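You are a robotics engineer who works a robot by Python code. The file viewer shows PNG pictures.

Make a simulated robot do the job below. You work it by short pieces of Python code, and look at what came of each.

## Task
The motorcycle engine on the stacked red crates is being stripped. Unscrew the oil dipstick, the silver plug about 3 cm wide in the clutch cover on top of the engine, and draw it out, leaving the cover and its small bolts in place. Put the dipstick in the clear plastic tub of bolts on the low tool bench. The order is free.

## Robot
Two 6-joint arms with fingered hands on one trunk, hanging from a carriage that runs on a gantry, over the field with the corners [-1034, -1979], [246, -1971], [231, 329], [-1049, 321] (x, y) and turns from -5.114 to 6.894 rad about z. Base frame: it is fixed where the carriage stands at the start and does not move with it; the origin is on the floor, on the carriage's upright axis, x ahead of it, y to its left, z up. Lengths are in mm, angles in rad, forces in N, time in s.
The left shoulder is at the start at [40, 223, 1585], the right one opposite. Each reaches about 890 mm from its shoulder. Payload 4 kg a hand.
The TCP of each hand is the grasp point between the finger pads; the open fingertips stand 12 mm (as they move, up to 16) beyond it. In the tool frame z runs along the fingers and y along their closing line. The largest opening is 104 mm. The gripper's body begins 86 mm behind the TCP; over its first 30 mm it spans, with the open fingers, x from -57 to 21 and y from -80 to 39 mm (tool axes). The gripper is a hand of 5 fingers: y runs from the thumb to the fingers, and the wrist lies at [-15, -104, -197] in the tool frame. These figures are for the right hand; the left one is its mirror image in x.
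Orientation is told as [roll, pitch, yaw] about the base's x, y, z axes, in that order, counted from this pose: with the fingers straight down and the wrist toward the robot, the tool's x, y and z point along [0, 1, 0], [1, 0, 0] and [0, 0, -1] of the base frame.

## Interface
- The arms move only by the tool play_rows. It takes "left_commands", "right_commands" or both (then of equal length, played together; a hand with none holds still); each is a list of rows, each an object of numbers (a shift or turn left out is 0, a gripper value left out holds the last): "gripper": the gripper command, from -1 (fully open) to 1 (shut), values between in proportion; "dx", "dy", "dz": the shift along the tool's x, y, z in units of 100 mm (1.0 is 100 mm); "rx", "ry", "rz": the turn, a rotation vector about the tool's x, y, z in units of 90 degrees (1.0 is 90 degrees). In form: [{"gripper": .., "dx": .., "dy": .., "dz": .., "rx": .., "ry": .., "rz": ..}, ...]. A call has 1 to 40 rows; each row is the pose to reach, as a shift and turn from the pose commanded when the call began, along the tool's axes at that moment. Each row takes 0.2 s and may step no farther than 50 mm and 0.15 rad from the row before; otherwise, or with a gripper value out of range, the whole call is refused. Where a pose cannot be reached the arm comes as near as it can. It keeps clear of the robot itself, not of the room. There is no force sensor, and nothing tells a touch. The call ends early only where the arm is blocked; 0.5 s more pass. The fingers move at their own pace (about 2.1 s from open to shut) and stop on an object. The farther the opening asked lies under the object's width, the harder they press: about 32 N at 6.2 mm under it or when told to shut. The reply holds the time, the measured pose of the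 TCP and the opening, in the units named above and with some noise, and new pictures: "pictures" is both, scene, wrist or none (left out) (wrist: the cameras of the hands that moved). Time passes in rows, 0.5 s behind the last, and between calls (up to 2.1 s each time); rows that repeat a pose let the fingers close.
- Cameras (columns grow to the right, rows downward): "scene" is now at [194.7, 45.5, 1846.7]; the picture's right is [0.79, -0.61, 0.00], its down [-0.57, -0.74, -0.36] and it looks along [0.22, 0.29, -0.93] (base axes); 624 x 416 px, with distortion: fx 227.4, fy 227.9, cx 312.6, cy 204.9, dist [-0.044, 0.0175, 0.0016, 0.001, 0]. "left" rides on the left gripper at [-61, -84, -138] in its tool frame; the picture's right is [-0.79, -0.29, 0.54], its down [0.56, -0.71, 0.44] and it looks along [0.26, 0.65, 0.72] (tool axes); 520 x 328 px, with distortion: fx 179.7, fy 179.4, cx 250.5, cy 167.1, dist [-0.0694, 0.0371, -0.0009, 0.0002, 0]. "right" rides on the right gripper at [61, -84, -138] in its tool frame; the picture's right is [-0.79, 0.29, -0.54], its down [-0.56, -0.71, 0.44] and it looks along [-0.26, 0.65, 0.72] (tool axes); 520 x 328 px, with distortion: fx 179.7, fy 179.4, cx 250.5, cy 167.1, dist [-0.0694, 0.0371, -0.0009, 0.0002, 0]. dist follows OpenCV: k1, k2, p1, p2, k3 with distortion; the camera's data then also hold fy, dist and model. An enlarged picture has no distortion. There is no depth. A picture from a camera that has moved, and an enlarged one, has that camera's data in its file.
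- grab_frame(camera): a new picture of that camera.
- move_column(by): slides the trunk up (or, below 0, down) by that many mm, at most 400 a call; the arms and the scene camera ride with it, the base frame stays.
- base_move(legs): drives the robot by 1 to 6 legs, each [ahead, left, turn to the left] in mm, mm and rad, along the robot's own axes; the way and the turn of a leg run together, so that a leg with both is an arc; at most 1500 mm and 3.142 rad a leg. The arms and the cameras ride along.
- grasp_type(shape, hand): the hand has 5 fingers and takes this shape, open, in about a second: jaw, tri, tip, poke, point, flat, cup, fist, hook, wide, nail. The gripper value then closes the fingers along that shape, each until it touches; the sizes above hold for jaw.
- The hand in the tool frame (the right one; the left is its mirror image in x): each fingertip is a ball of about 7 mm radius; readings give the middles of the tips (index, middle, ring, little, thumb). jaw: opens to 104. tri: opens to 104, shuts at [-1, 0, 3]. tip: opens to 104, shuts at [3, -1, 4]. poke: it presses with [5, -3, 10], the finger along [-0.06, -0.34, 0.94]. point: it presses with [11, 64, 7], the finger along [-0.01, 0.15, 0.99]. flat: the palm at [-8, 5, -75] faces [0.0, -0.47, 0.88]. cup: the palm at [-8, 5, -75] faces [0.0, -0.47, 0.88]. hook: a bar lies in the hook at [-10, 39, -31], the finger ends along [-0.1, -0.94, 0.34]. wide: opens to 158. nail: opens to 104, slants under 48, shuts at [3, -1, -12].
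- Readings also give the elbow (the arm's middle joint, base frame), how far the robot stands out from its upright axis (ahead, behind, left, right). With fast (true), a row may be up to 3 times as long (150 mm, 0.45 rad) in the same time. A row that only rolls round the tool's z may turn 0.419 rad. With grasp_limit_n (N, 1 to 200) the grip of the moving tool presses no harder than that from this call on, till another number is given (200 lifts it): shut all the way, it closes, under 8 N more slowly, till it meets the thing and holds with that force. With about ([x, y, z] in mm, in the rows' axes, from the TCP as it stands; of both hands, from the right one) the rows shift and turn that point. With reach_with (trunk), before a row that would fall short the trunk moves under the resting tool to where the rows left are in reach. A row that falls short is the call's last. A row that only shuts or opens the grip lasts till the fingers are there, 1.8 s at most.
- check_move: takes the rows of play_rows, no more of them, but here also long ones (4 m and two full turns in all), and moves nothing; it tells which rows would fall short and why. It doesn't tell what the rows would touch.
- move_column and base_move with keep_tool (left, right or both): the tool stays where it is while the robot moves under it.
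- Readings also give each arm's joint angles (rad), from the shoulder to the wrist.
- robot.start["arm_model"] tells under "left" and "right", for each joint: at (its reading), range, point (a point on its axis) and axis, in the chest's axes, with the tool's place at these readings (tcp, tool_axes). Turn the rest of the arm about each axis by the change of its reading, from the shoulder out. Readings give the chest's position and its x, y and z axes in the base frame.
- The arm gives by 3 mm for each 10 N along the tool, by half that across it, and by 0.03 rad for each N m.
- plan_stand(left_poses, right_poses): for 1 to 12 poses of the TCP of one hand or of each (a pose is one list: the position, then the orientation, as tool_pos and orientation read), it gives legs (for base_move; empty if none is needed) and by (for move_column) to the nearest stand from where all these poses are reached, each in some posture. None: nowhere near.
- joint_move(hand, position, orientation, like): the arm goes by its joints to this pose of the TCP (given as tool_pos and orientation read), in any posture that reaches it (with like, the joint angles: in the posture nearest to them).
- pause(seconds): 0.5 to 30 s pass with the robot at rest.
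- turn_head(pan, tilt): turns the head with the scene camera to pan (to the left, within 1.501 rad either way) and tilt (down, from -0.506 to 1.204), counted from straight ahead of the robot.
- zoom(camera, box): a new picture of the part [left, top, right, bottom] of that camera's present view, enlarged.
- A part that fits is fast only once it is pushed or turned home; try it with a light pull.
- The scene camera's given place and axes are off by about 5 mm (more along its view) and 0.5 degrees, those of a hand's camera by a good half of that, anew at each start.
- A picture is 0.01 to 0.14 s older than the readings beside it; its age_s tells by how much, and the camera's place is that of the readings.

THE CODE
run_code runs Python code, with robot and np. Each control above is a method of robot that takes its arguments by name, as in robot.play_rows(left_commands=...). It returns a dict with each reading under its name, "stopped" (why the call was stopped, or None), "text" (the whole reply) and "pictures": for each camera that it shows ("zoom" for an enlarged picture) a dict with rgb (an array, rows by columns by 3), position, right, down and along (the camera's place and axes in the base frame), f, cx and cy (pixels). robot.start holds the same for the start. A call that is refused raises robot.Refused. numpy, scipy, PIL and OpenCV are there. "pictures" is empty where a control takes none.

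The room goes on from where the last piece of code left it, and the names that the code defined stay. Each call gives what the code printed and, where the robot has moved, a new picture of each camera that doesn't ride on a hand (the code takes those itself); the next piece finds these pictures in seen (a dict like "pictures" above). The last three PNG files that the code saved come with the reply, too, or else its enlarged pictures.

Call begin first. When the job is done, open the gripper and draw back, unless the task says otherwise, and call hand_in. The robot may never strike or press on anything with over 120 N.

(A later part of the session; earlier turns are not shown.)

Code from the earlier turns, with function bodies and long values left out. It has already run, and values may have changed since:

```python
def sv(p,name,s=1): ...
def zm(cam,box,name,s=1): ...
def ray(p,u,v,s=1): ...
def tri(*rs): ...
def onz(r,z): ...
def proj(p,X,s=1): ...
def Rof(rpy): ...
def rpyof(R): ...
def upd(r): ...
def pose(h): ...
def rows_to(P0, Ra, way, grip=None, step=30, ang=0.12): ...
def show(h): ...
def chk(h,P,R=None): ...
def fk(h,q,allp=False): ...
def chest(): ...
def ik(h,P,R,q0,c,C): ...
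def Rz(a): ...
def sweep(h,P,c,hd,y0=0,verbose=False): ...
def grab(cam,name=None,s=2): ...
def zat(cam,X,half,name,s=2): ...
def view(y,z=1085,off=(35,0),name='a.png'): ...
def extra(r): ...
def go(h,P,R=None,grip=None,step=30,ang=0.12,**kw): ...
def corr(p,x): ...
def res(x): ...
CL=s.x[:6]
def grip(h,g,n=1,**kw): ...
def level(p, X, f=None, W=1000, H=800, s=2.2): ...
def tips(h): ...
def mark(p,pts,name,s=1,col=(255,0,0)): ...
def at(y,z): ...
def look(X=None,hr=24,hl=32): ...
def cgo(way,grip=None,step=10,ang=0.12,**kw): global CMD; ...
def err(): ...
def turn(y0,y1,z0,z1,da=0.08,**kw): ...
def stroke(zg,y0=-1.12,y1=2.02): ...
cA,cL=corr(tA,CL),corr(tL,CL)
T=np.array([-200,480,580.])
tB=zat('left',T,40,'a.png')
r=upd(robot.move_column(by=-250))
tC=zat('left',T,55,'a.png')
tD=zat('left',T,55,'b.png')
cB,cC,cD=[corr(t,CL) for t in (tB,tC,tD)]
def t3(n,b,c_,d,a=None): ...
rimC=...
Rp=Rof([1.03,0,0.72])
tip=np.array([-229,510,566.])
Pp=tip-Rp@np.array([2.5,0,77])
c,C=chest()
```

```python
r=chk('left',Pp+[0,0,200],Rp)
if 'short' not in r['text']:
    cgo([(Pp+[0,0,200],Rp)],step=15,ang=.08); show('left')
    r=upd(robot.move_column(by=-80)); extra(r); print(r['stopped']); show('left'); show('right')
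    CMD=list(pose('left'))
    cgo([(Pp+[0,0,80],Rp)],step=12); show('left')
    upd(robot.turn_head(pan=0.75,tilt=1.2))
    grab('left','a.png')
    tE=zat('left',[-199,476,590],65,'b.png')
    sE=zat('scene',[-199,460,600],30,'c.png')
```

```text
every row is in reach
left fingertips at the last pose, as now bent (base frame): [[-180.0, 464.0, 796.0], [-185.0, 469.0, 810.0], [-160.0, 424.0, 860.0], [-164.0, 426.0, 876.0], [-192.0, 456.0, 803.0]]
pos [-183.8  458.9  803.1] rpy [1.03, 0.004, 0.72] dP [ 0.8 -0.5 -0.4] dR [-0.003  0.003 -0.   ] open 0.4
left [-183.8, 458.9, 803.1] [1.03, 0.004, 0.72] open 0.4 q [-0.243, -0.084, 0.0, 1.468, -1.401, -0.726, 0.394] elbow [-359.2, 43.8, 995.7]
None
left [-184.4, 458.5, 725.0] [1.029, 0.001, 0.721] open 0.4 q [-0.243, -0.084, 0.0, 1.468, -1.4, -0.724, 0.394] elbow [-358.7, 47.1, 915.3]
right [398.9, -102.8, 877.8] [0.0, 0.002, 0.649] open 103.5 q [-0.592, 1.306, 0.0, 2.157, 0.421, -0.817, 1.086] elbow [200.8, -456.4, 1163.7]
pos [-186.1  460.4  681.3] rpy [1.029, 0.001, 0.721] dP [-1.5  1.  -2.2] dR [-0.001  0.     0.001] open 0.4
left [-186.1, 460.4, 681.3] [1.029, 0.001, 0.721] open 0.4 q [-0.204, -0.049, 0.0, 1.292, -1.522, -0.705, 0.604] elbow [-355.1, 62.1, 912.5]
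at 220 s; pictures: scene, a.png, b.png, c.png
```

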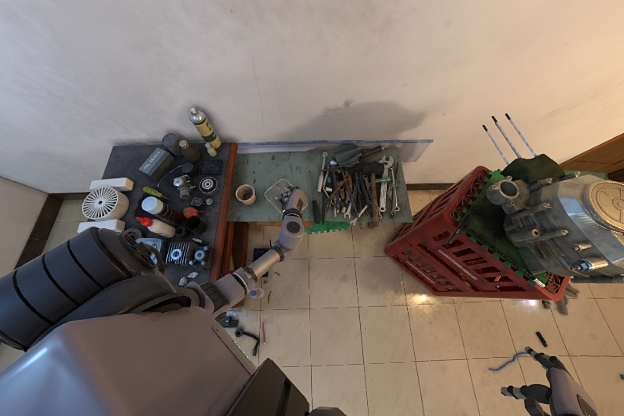

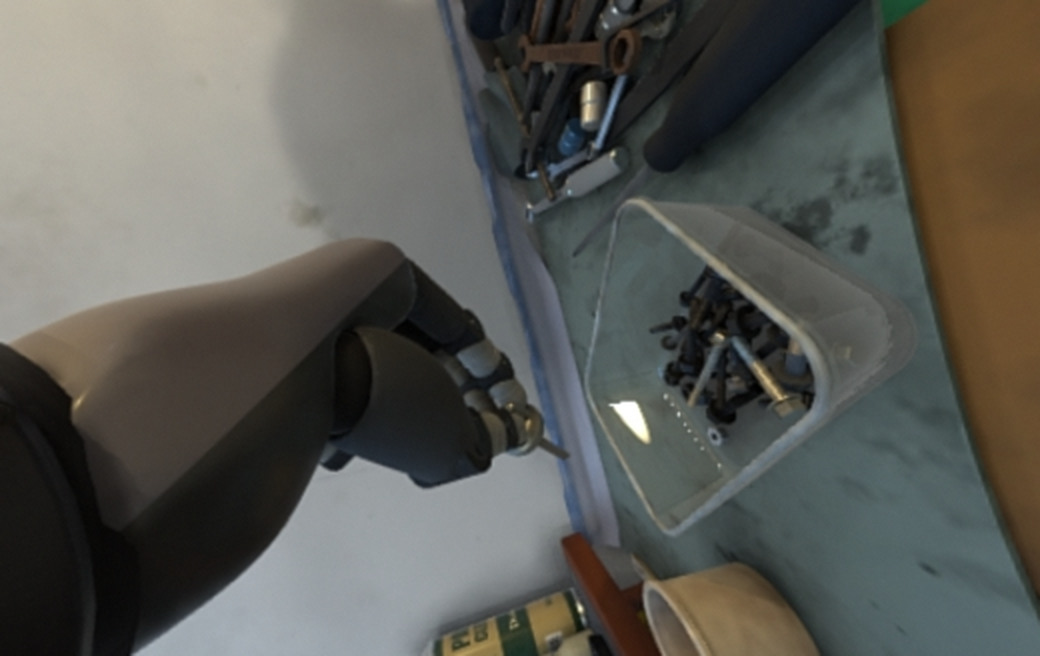

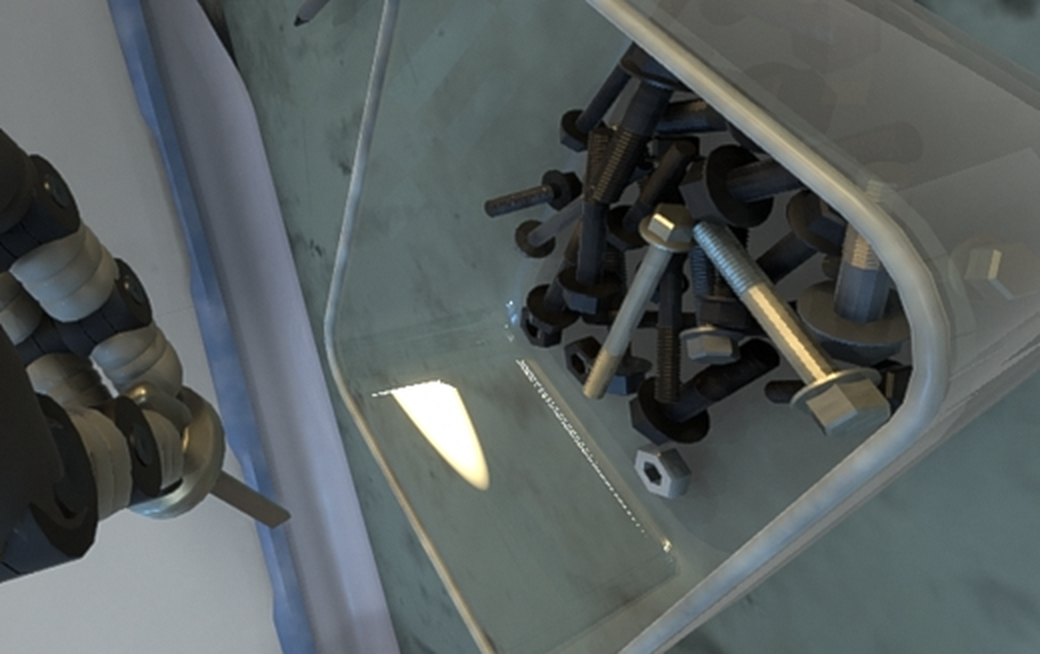

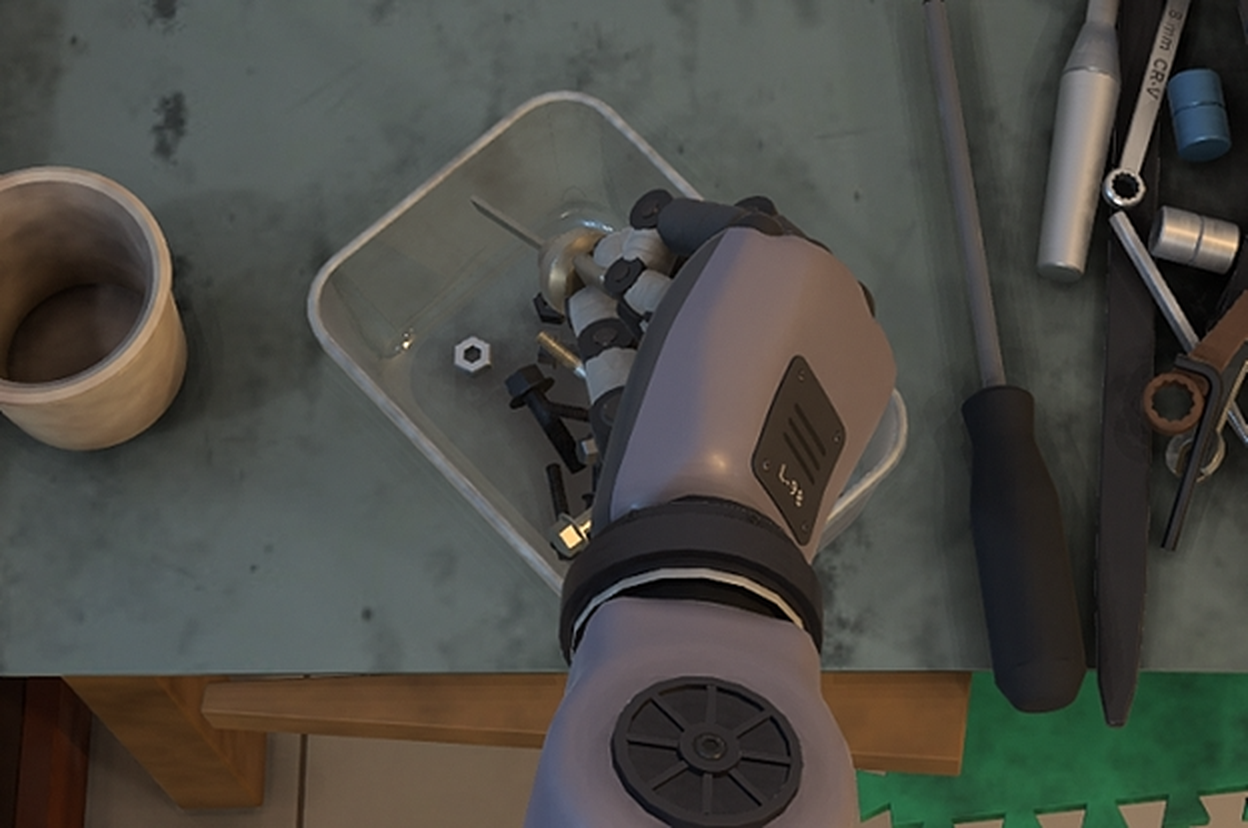

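```python
cE=corr(tE,CL)
print('nut',tri(ray(cC,443,423,2),ray(cD,413,451,2),ray(cE,657,468,2)))
print('goldtip',tri(ray(cC,458,360,2),ray(cD,431,380,2),ray(cE,592,393,2)))
print('goldhead',tri(ray(cC,647,484,2),ray(cD,708,485,2),ray(cE,845,405,2)))
print('blue head',tri(ray(cC,598,327,2),ray(cD,617,329,2),ray(cE,668,225,2)))
print('c4',tri(ray(cC,830,555,2),ray(cD,1020,515,2),ray(cE,930,350,2)))
print('c1',tri(ray(cC,300,205,2),ray(cD,237,220,2),ray(cE,330,340,2)))
cgo([(Pp+[0,0,28],Rp)],step=8)
grab('left','a.png')
tE=zat('left',[-199,476,595],50,'b.png')
sE=zat('scene',[-199,460,600],30,'c.png')
```

```text
nut (array([-248.9,  502.4,  547. ]), [2.3, 0.7, 1.7])
goldtip (array([-224.9,  504.7,  557.9]), [1.4, 0.6, 0.8])
goldhead (array([-213.6,  431.5,  560. ]), [1.4, 1.0, 0.6])
blue head (array([-181.5,  466.1,  556.6]), [2.2, 0.9, 1.5])
c4 (array([-187.4,  380.7,  597.4]), [1.0, 0.4, 1.2])
c1 (array([-208.8,  573.2,  598.8]), [2.5, 1.0, 2.9])
pos [-183.9  460.   629.1] rpy [1.029, 0.001, 0.721] dP [ 0.7  0.6 -2.4] dR [-0.001  0.     0.001] open 0.4
at 222 s; pictures: scene, a.png, b.png, c.png
```

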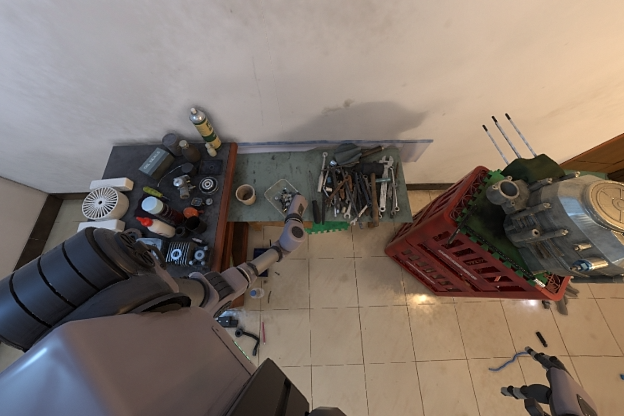

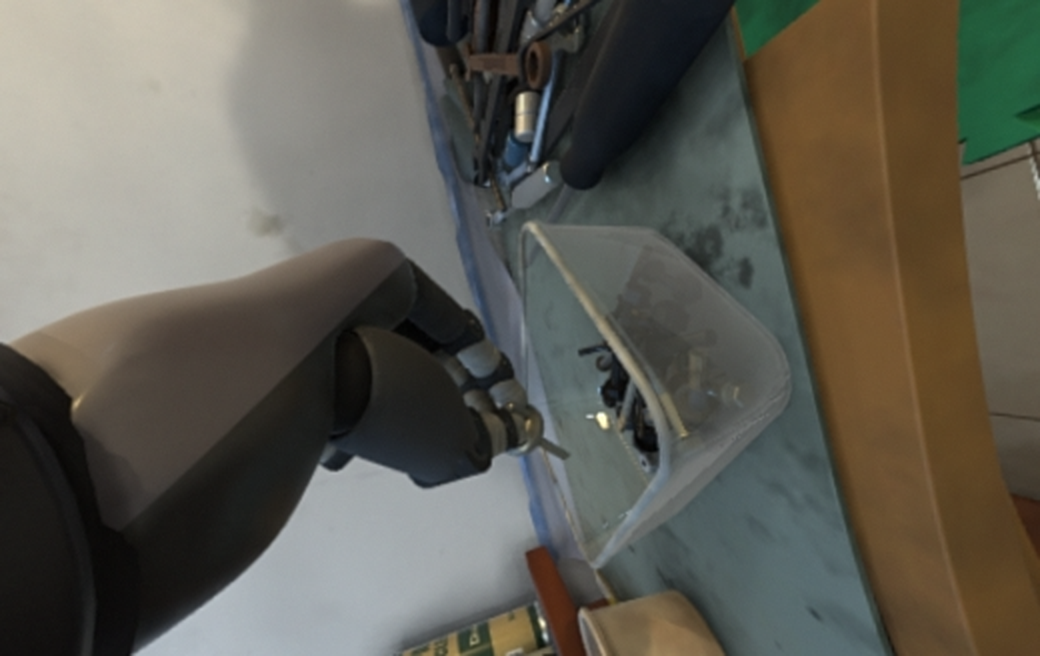

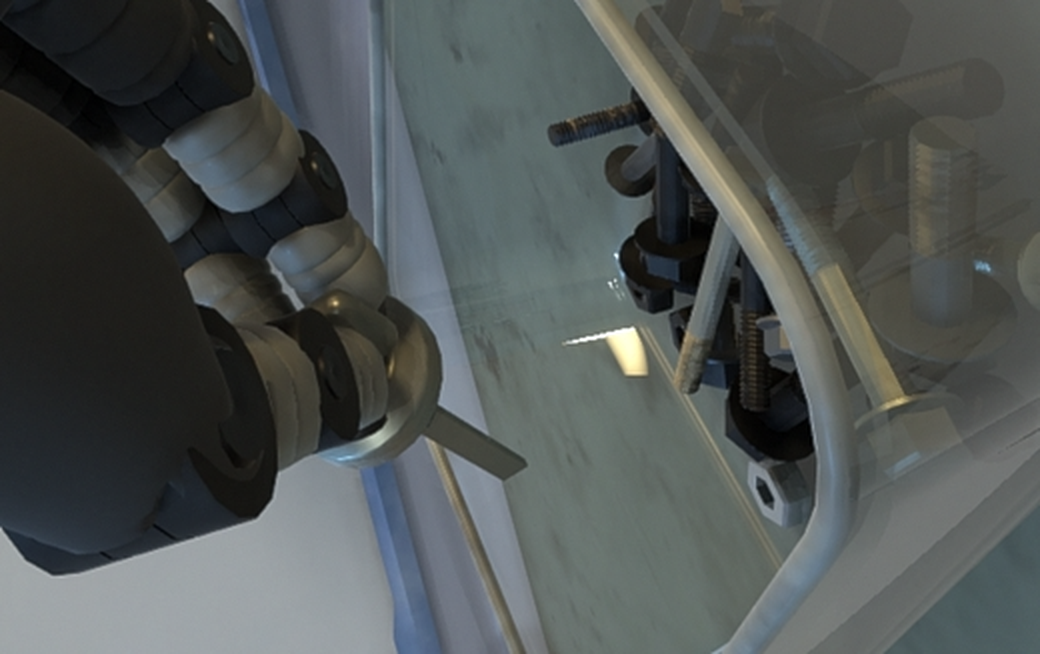

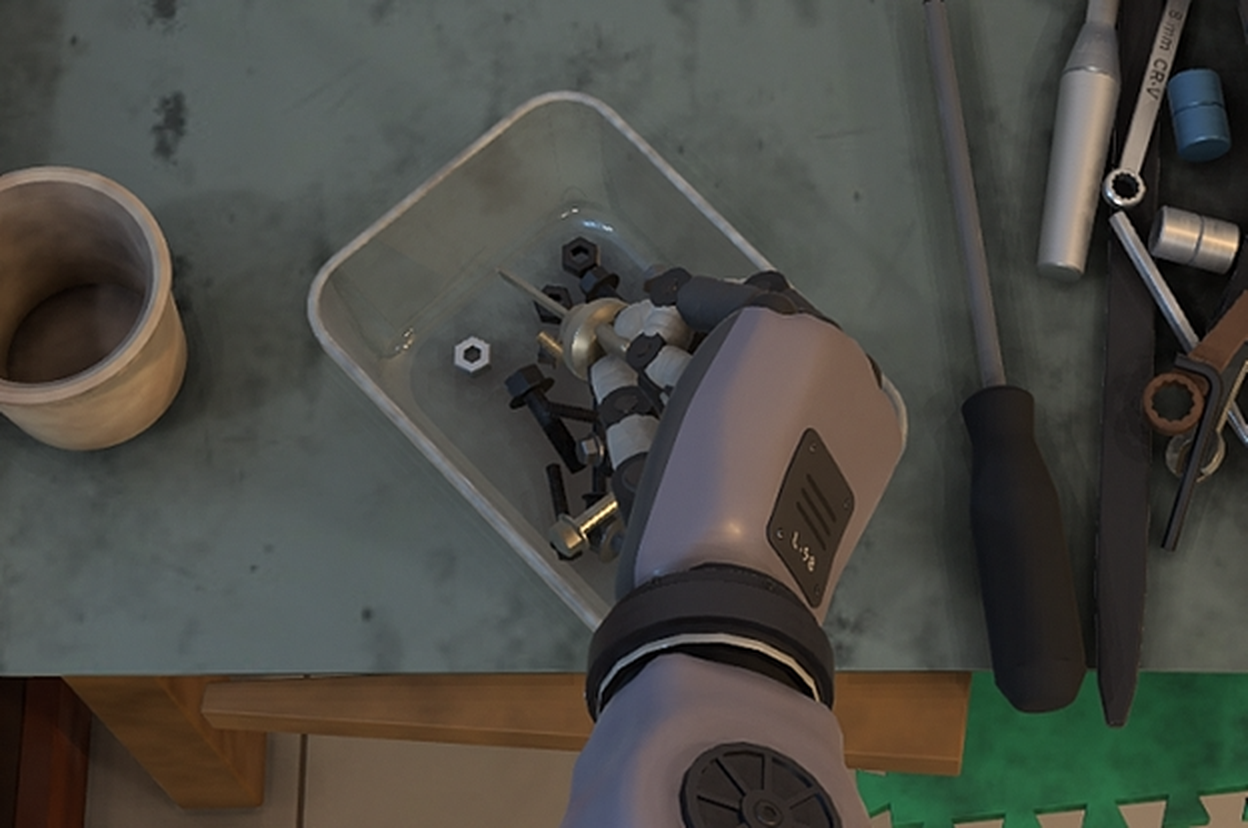

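```python
cgo([(Pp+[0,0,-4],Rp)],step=5)
grab('left','a.png')
tE=zat('left',[-199,476,585],55,'b.png')
sE=zat('scene',[-199,460,600],30,'c.png')
```

```text
pos [-185.9  460.   597.7] rpy [1.029, 0.001, 0.721] dP [-1.3  0.6 -1.8] dR [-0.001  0.     0.001] open 1.0
at 224 s; pictures: scene, a.png, b.png, c.png
```

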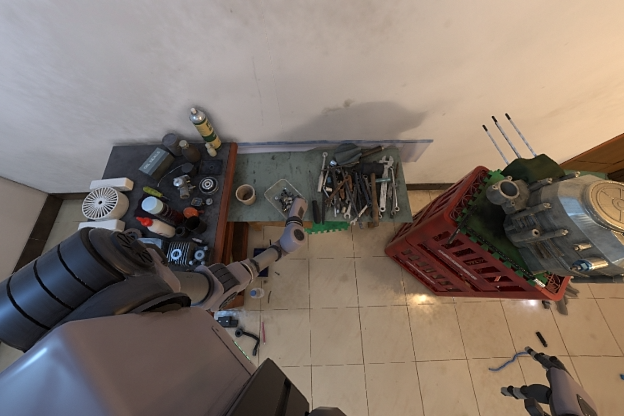

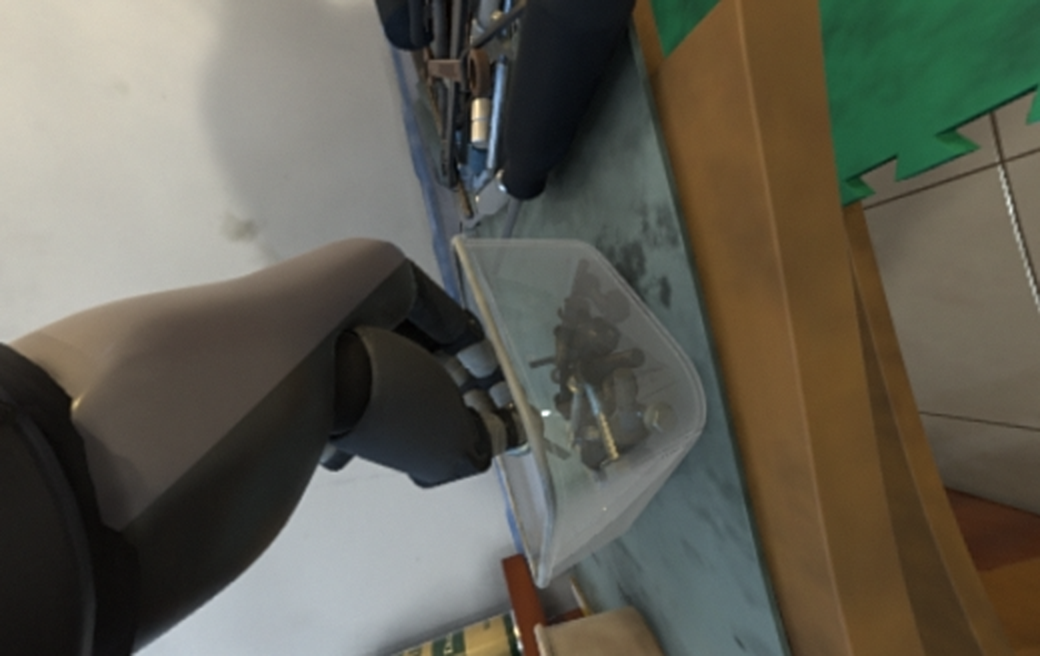

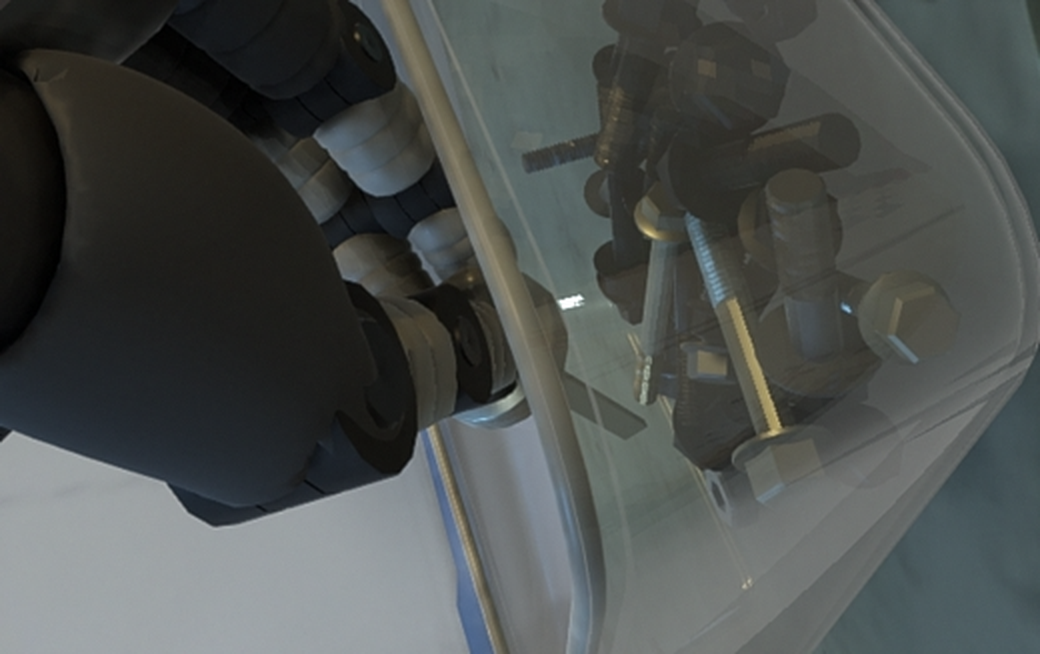

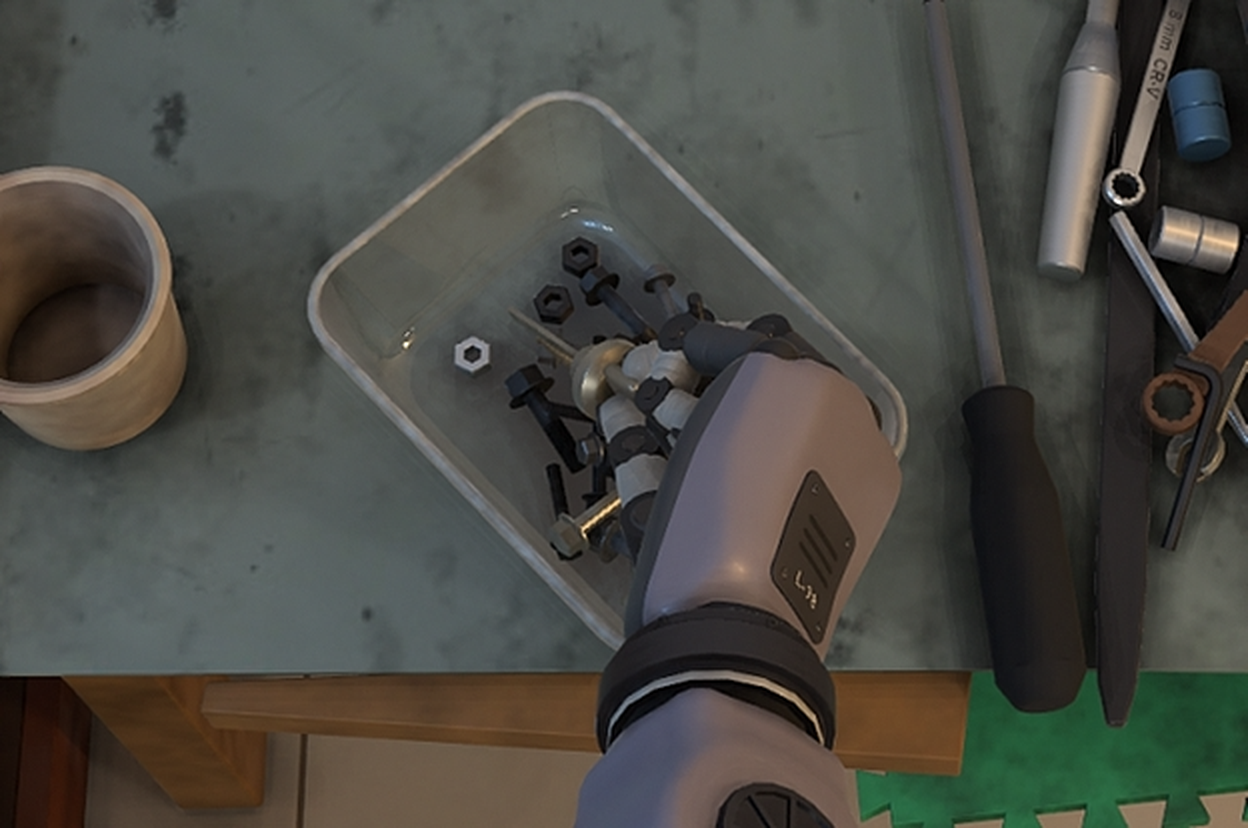

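```python
cgo([(Pp+[0,0,-11],Rp)],step=3)
grip('left',0.8); grip('left',0.5)
upd(robot.pause(seconds=1))
tE=zat('left',[-199,476,580],55,'b.png')
sE=zat('scene',[-199,460,600],30,'c.png')
```

```text
pos [-184.5  459.   590.3] rpy [1.031, 0.002, 0.721] dP [ 0.1 -0.4 -2.2] dR [-0.001  0.002  0.001] open 1.0
0.8 open 12.1 [[-6.8, 11.3, 4.2], [10.2, 11.2, 2.5], [26.1, -6.2, -57.8], [41.3, -8.9, -64.3], [0.1, -13.0, 3.0]] [-184.3, 458.6, 590.0]
0.5 open 27.3 [[-7.1, 20.4, 4.6], [9.7, 20.3, 3.1], [25.6, -6.3, -55.4], [41.8, -9.0, -62.3], [0.2, -20.4, 3.3]] [-184.3, 458.7, 590.0]
at 228 s; pictures: scene, b.png, c.png
```

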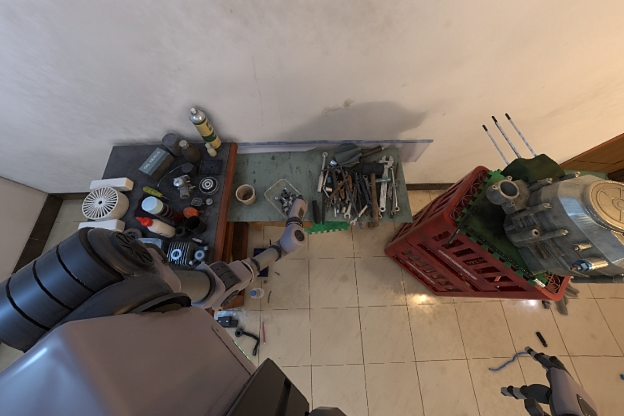

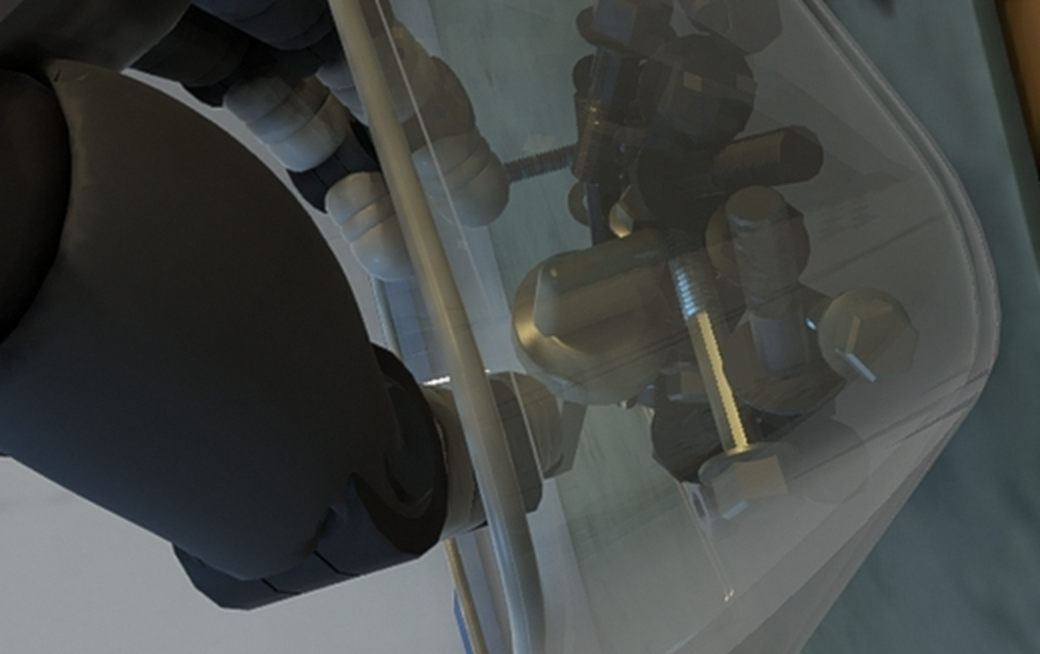

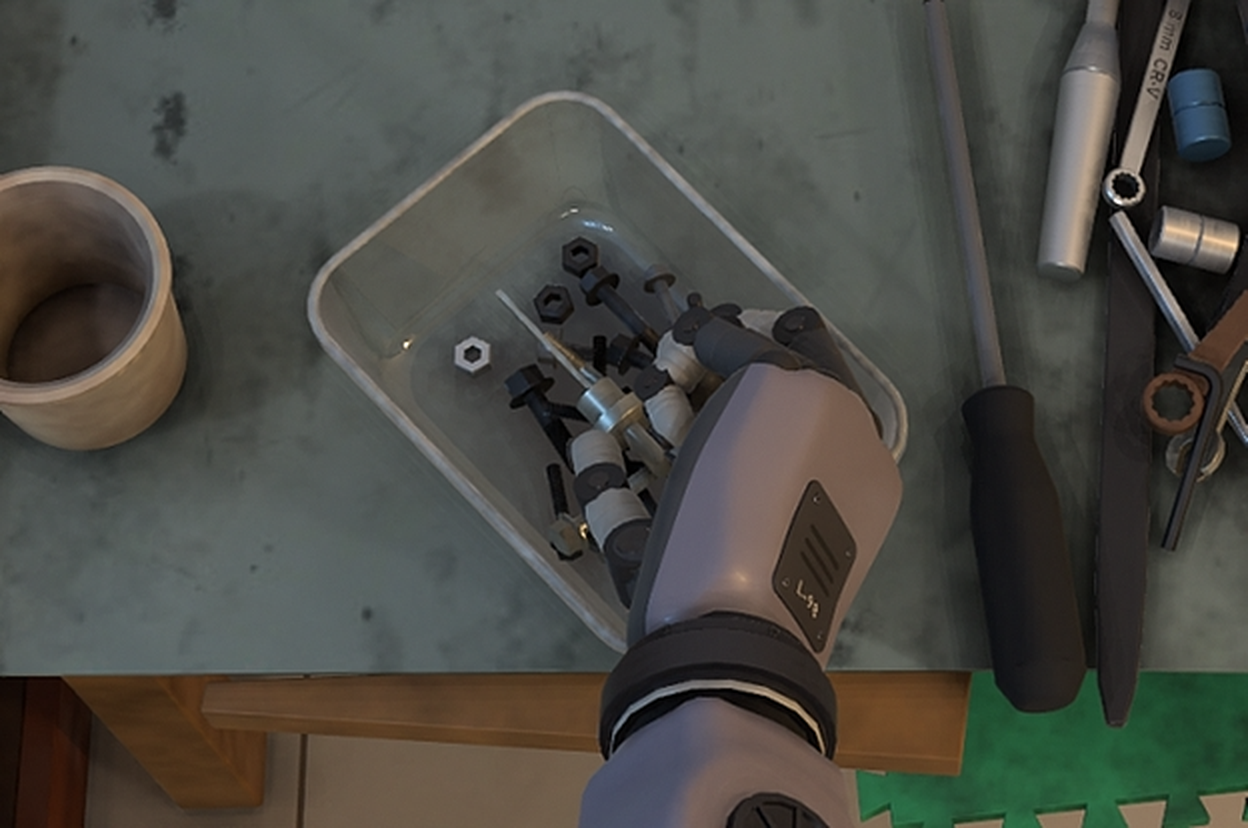

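```python
cgo([(Pp+[0,0,30],Rp)],step=6)
cgo([(Pp+[0,0,130],Rp)],step=15)
grip('left',-1.0)
tF=zat('left',[-199,476,565],45,'a.png')
r=upd(robot.move_column(by=320)); extra(r); print(r['stopped']); show('left'); show('right')
upd(robot.pause(seconds=2))
sE=zat('scene',[-199,476,570],22,'b.png')
sG=zat('scene',[660,240,980],45,'c.png')
```

```text
pos [-184.   460.4  631.8] rpy [1.027, 0.001, 0.72] dP [ 0.6  1.  -1.7] dR [-0.003 -0.001  0.   ] open 27.7
pos [-185.5  460.4  731.5] rpy [1.027, 0.001, 0.72] dP [-0.9  1.  -2. ] dR [-0.003 -0.001  0.   ] open 27.7
-1.0 open 103.7 [[-11.0, 58.5, 3.6], [10.0, 59.6, 4.3], [25.6, -6.3, -55.4], [41.8, -9.0, -62.3], [0.1, -58.7, 2.0]] [-185.5, 460.5, 731.2]
None
left [-184.5, 460.2, 1049.8] [1.029, 0.002, 0.72] open 103.8 q [-0.246, -0.086, 0.0, 1.494, -1.375, -0.728, 0.36] elbow [-357.9, 43.5, 1234.3]
right [399.4, -102.0, 1196.7] [0.0, 0.002, 0.649] open 103.5 q [-0.592, 1.304, 0.0, 2.155, 0.421, -0.815, 1.082] elbow [199.8, -456.1, 1484.5]
at 240 s; pictures: scene, a.png, b.png, c.png
```

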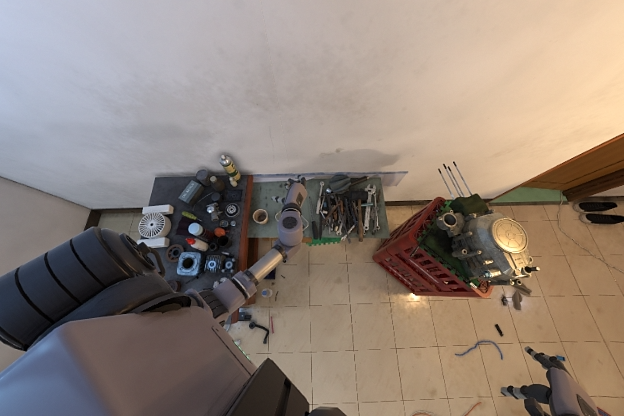

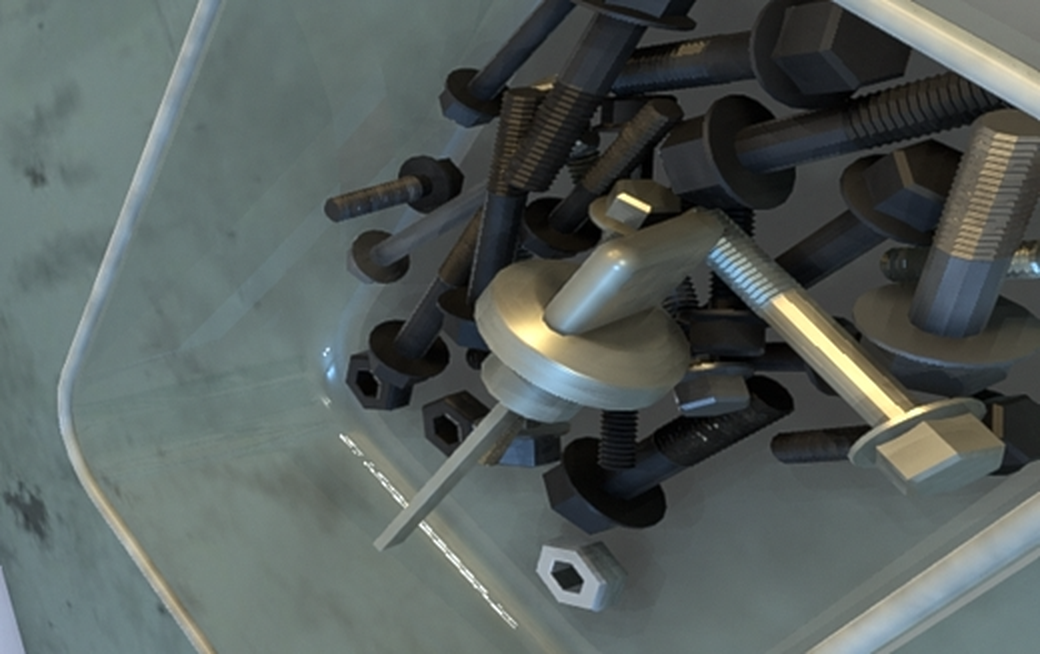

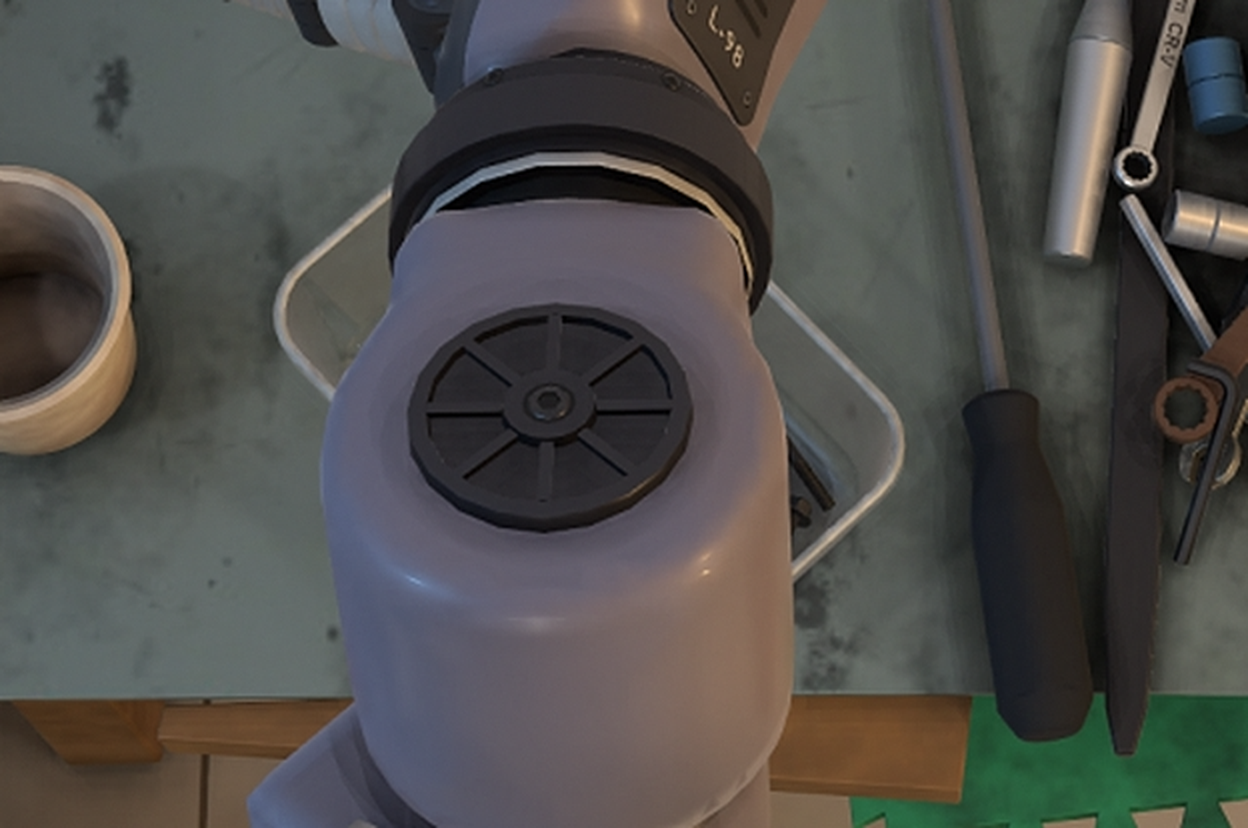

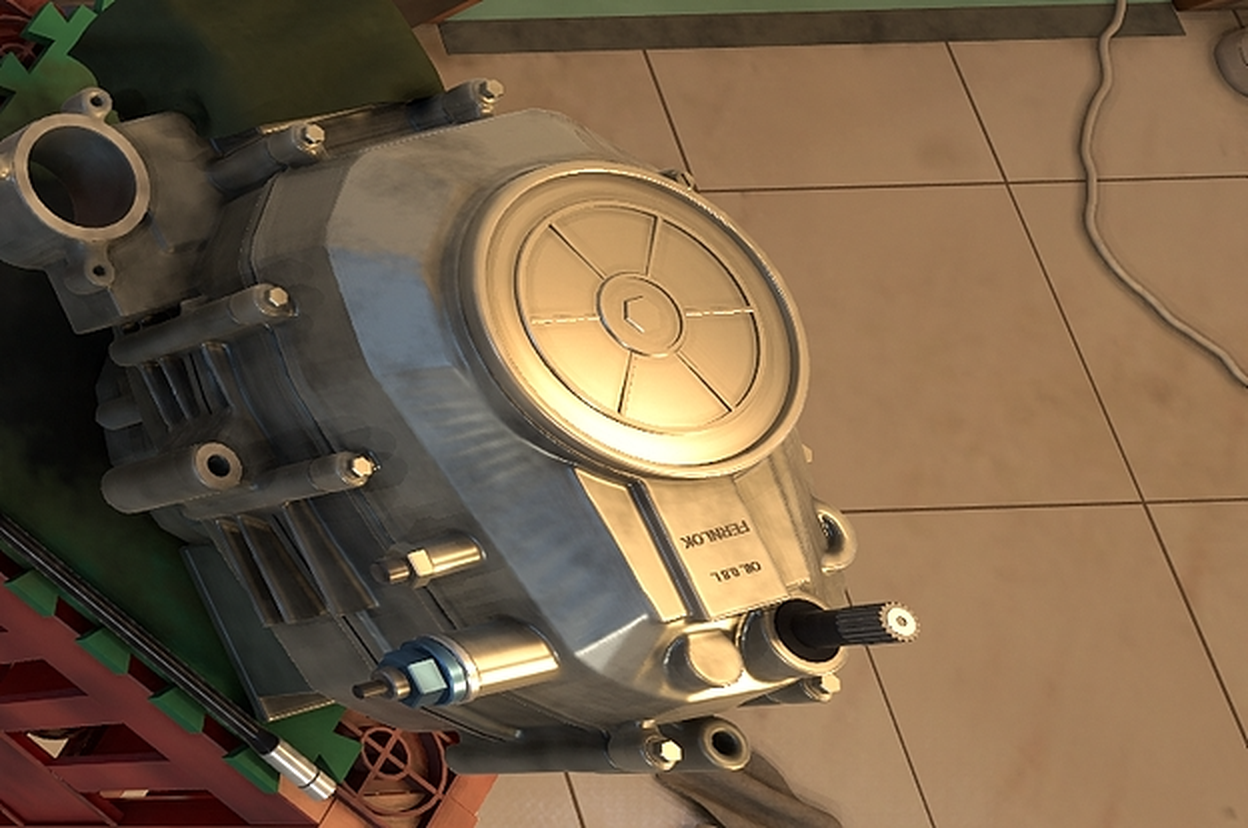

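```python
tG=zat('left',[-199,476,570],32,'a.png')
print(proj(corr(tG,CL),[-248.9,502.4,547],2))
```

```text
Traceback (most recent call last):
  File "code51", line 2, in <module>
    tG=zat('left',[-199,476,570],32,'a.png')
  File "code10", line 11, in zat
    return zm(cam,[float(b) for b in box],name,s)
  File "code2", line 7, in zm
    z=robot.zoom(camera=cam, box=box); p=z['pictures']['zoom']; sv(p,name,s); return p
Refused: 575.6260020626855 is not a number from 0 to 520
at 240 s; pictures: none, as the robot has not moved
```

```python
P,R=[-130,440,1090],Rof([0,0,0.9])
r=chk('left',P,R)
if 'short' not in r['text']:
    go('left',P,R,step=20)
    upd(robot.pause(seconds=1))
    tG=zat('left',[-199,476,570],32,'a.png')
```

```text
every row is in reach
left fingertips at the last pose, as now bent (base frame): [[-86.0, 479.0, 1088.0], [-102.0, 493.0, 1087.0], [-156.0, 451.0, 1147.0], [-169.0, 460.0, 1153.0], [-168.0, 394.0, 1088.0]]
left [-132.0, 438.8, 1090.9] [0.004, -0.001, 0.903] open 103.8 q [-0.159, 0.099, 0.0, 1.995, 0.005, -1.194, 0.148] elbow [-380.2, 111.9, 1230.1]
at 243 s; pictures: scene, a.png
```

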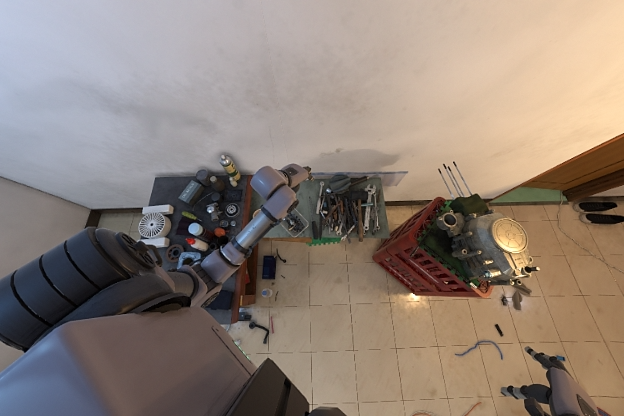

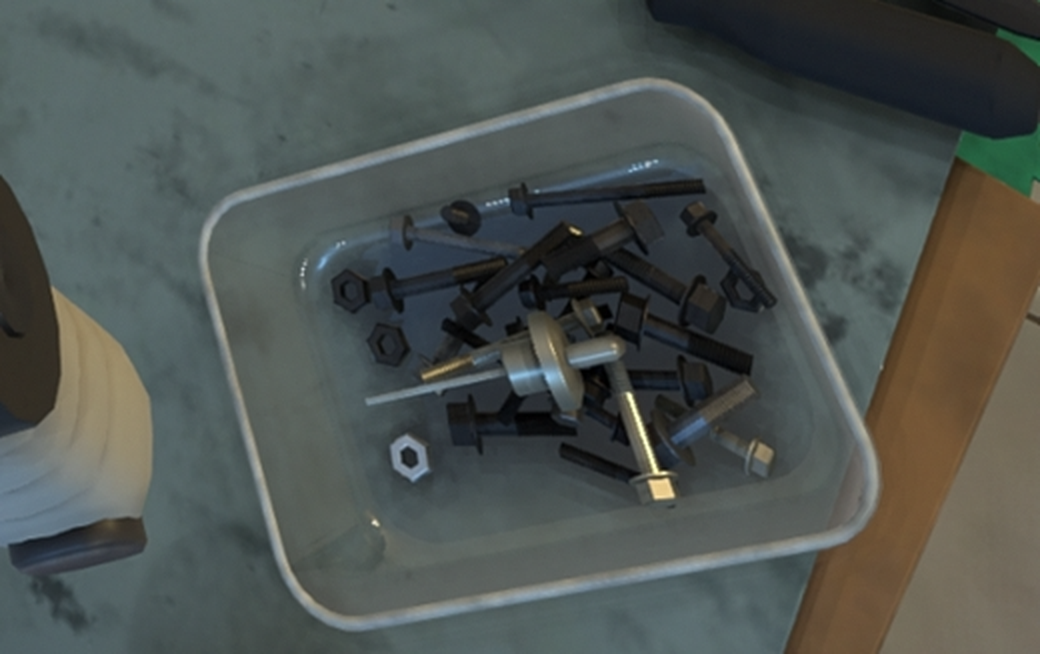

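Request:
hand_in()

```text
Handed in.
```

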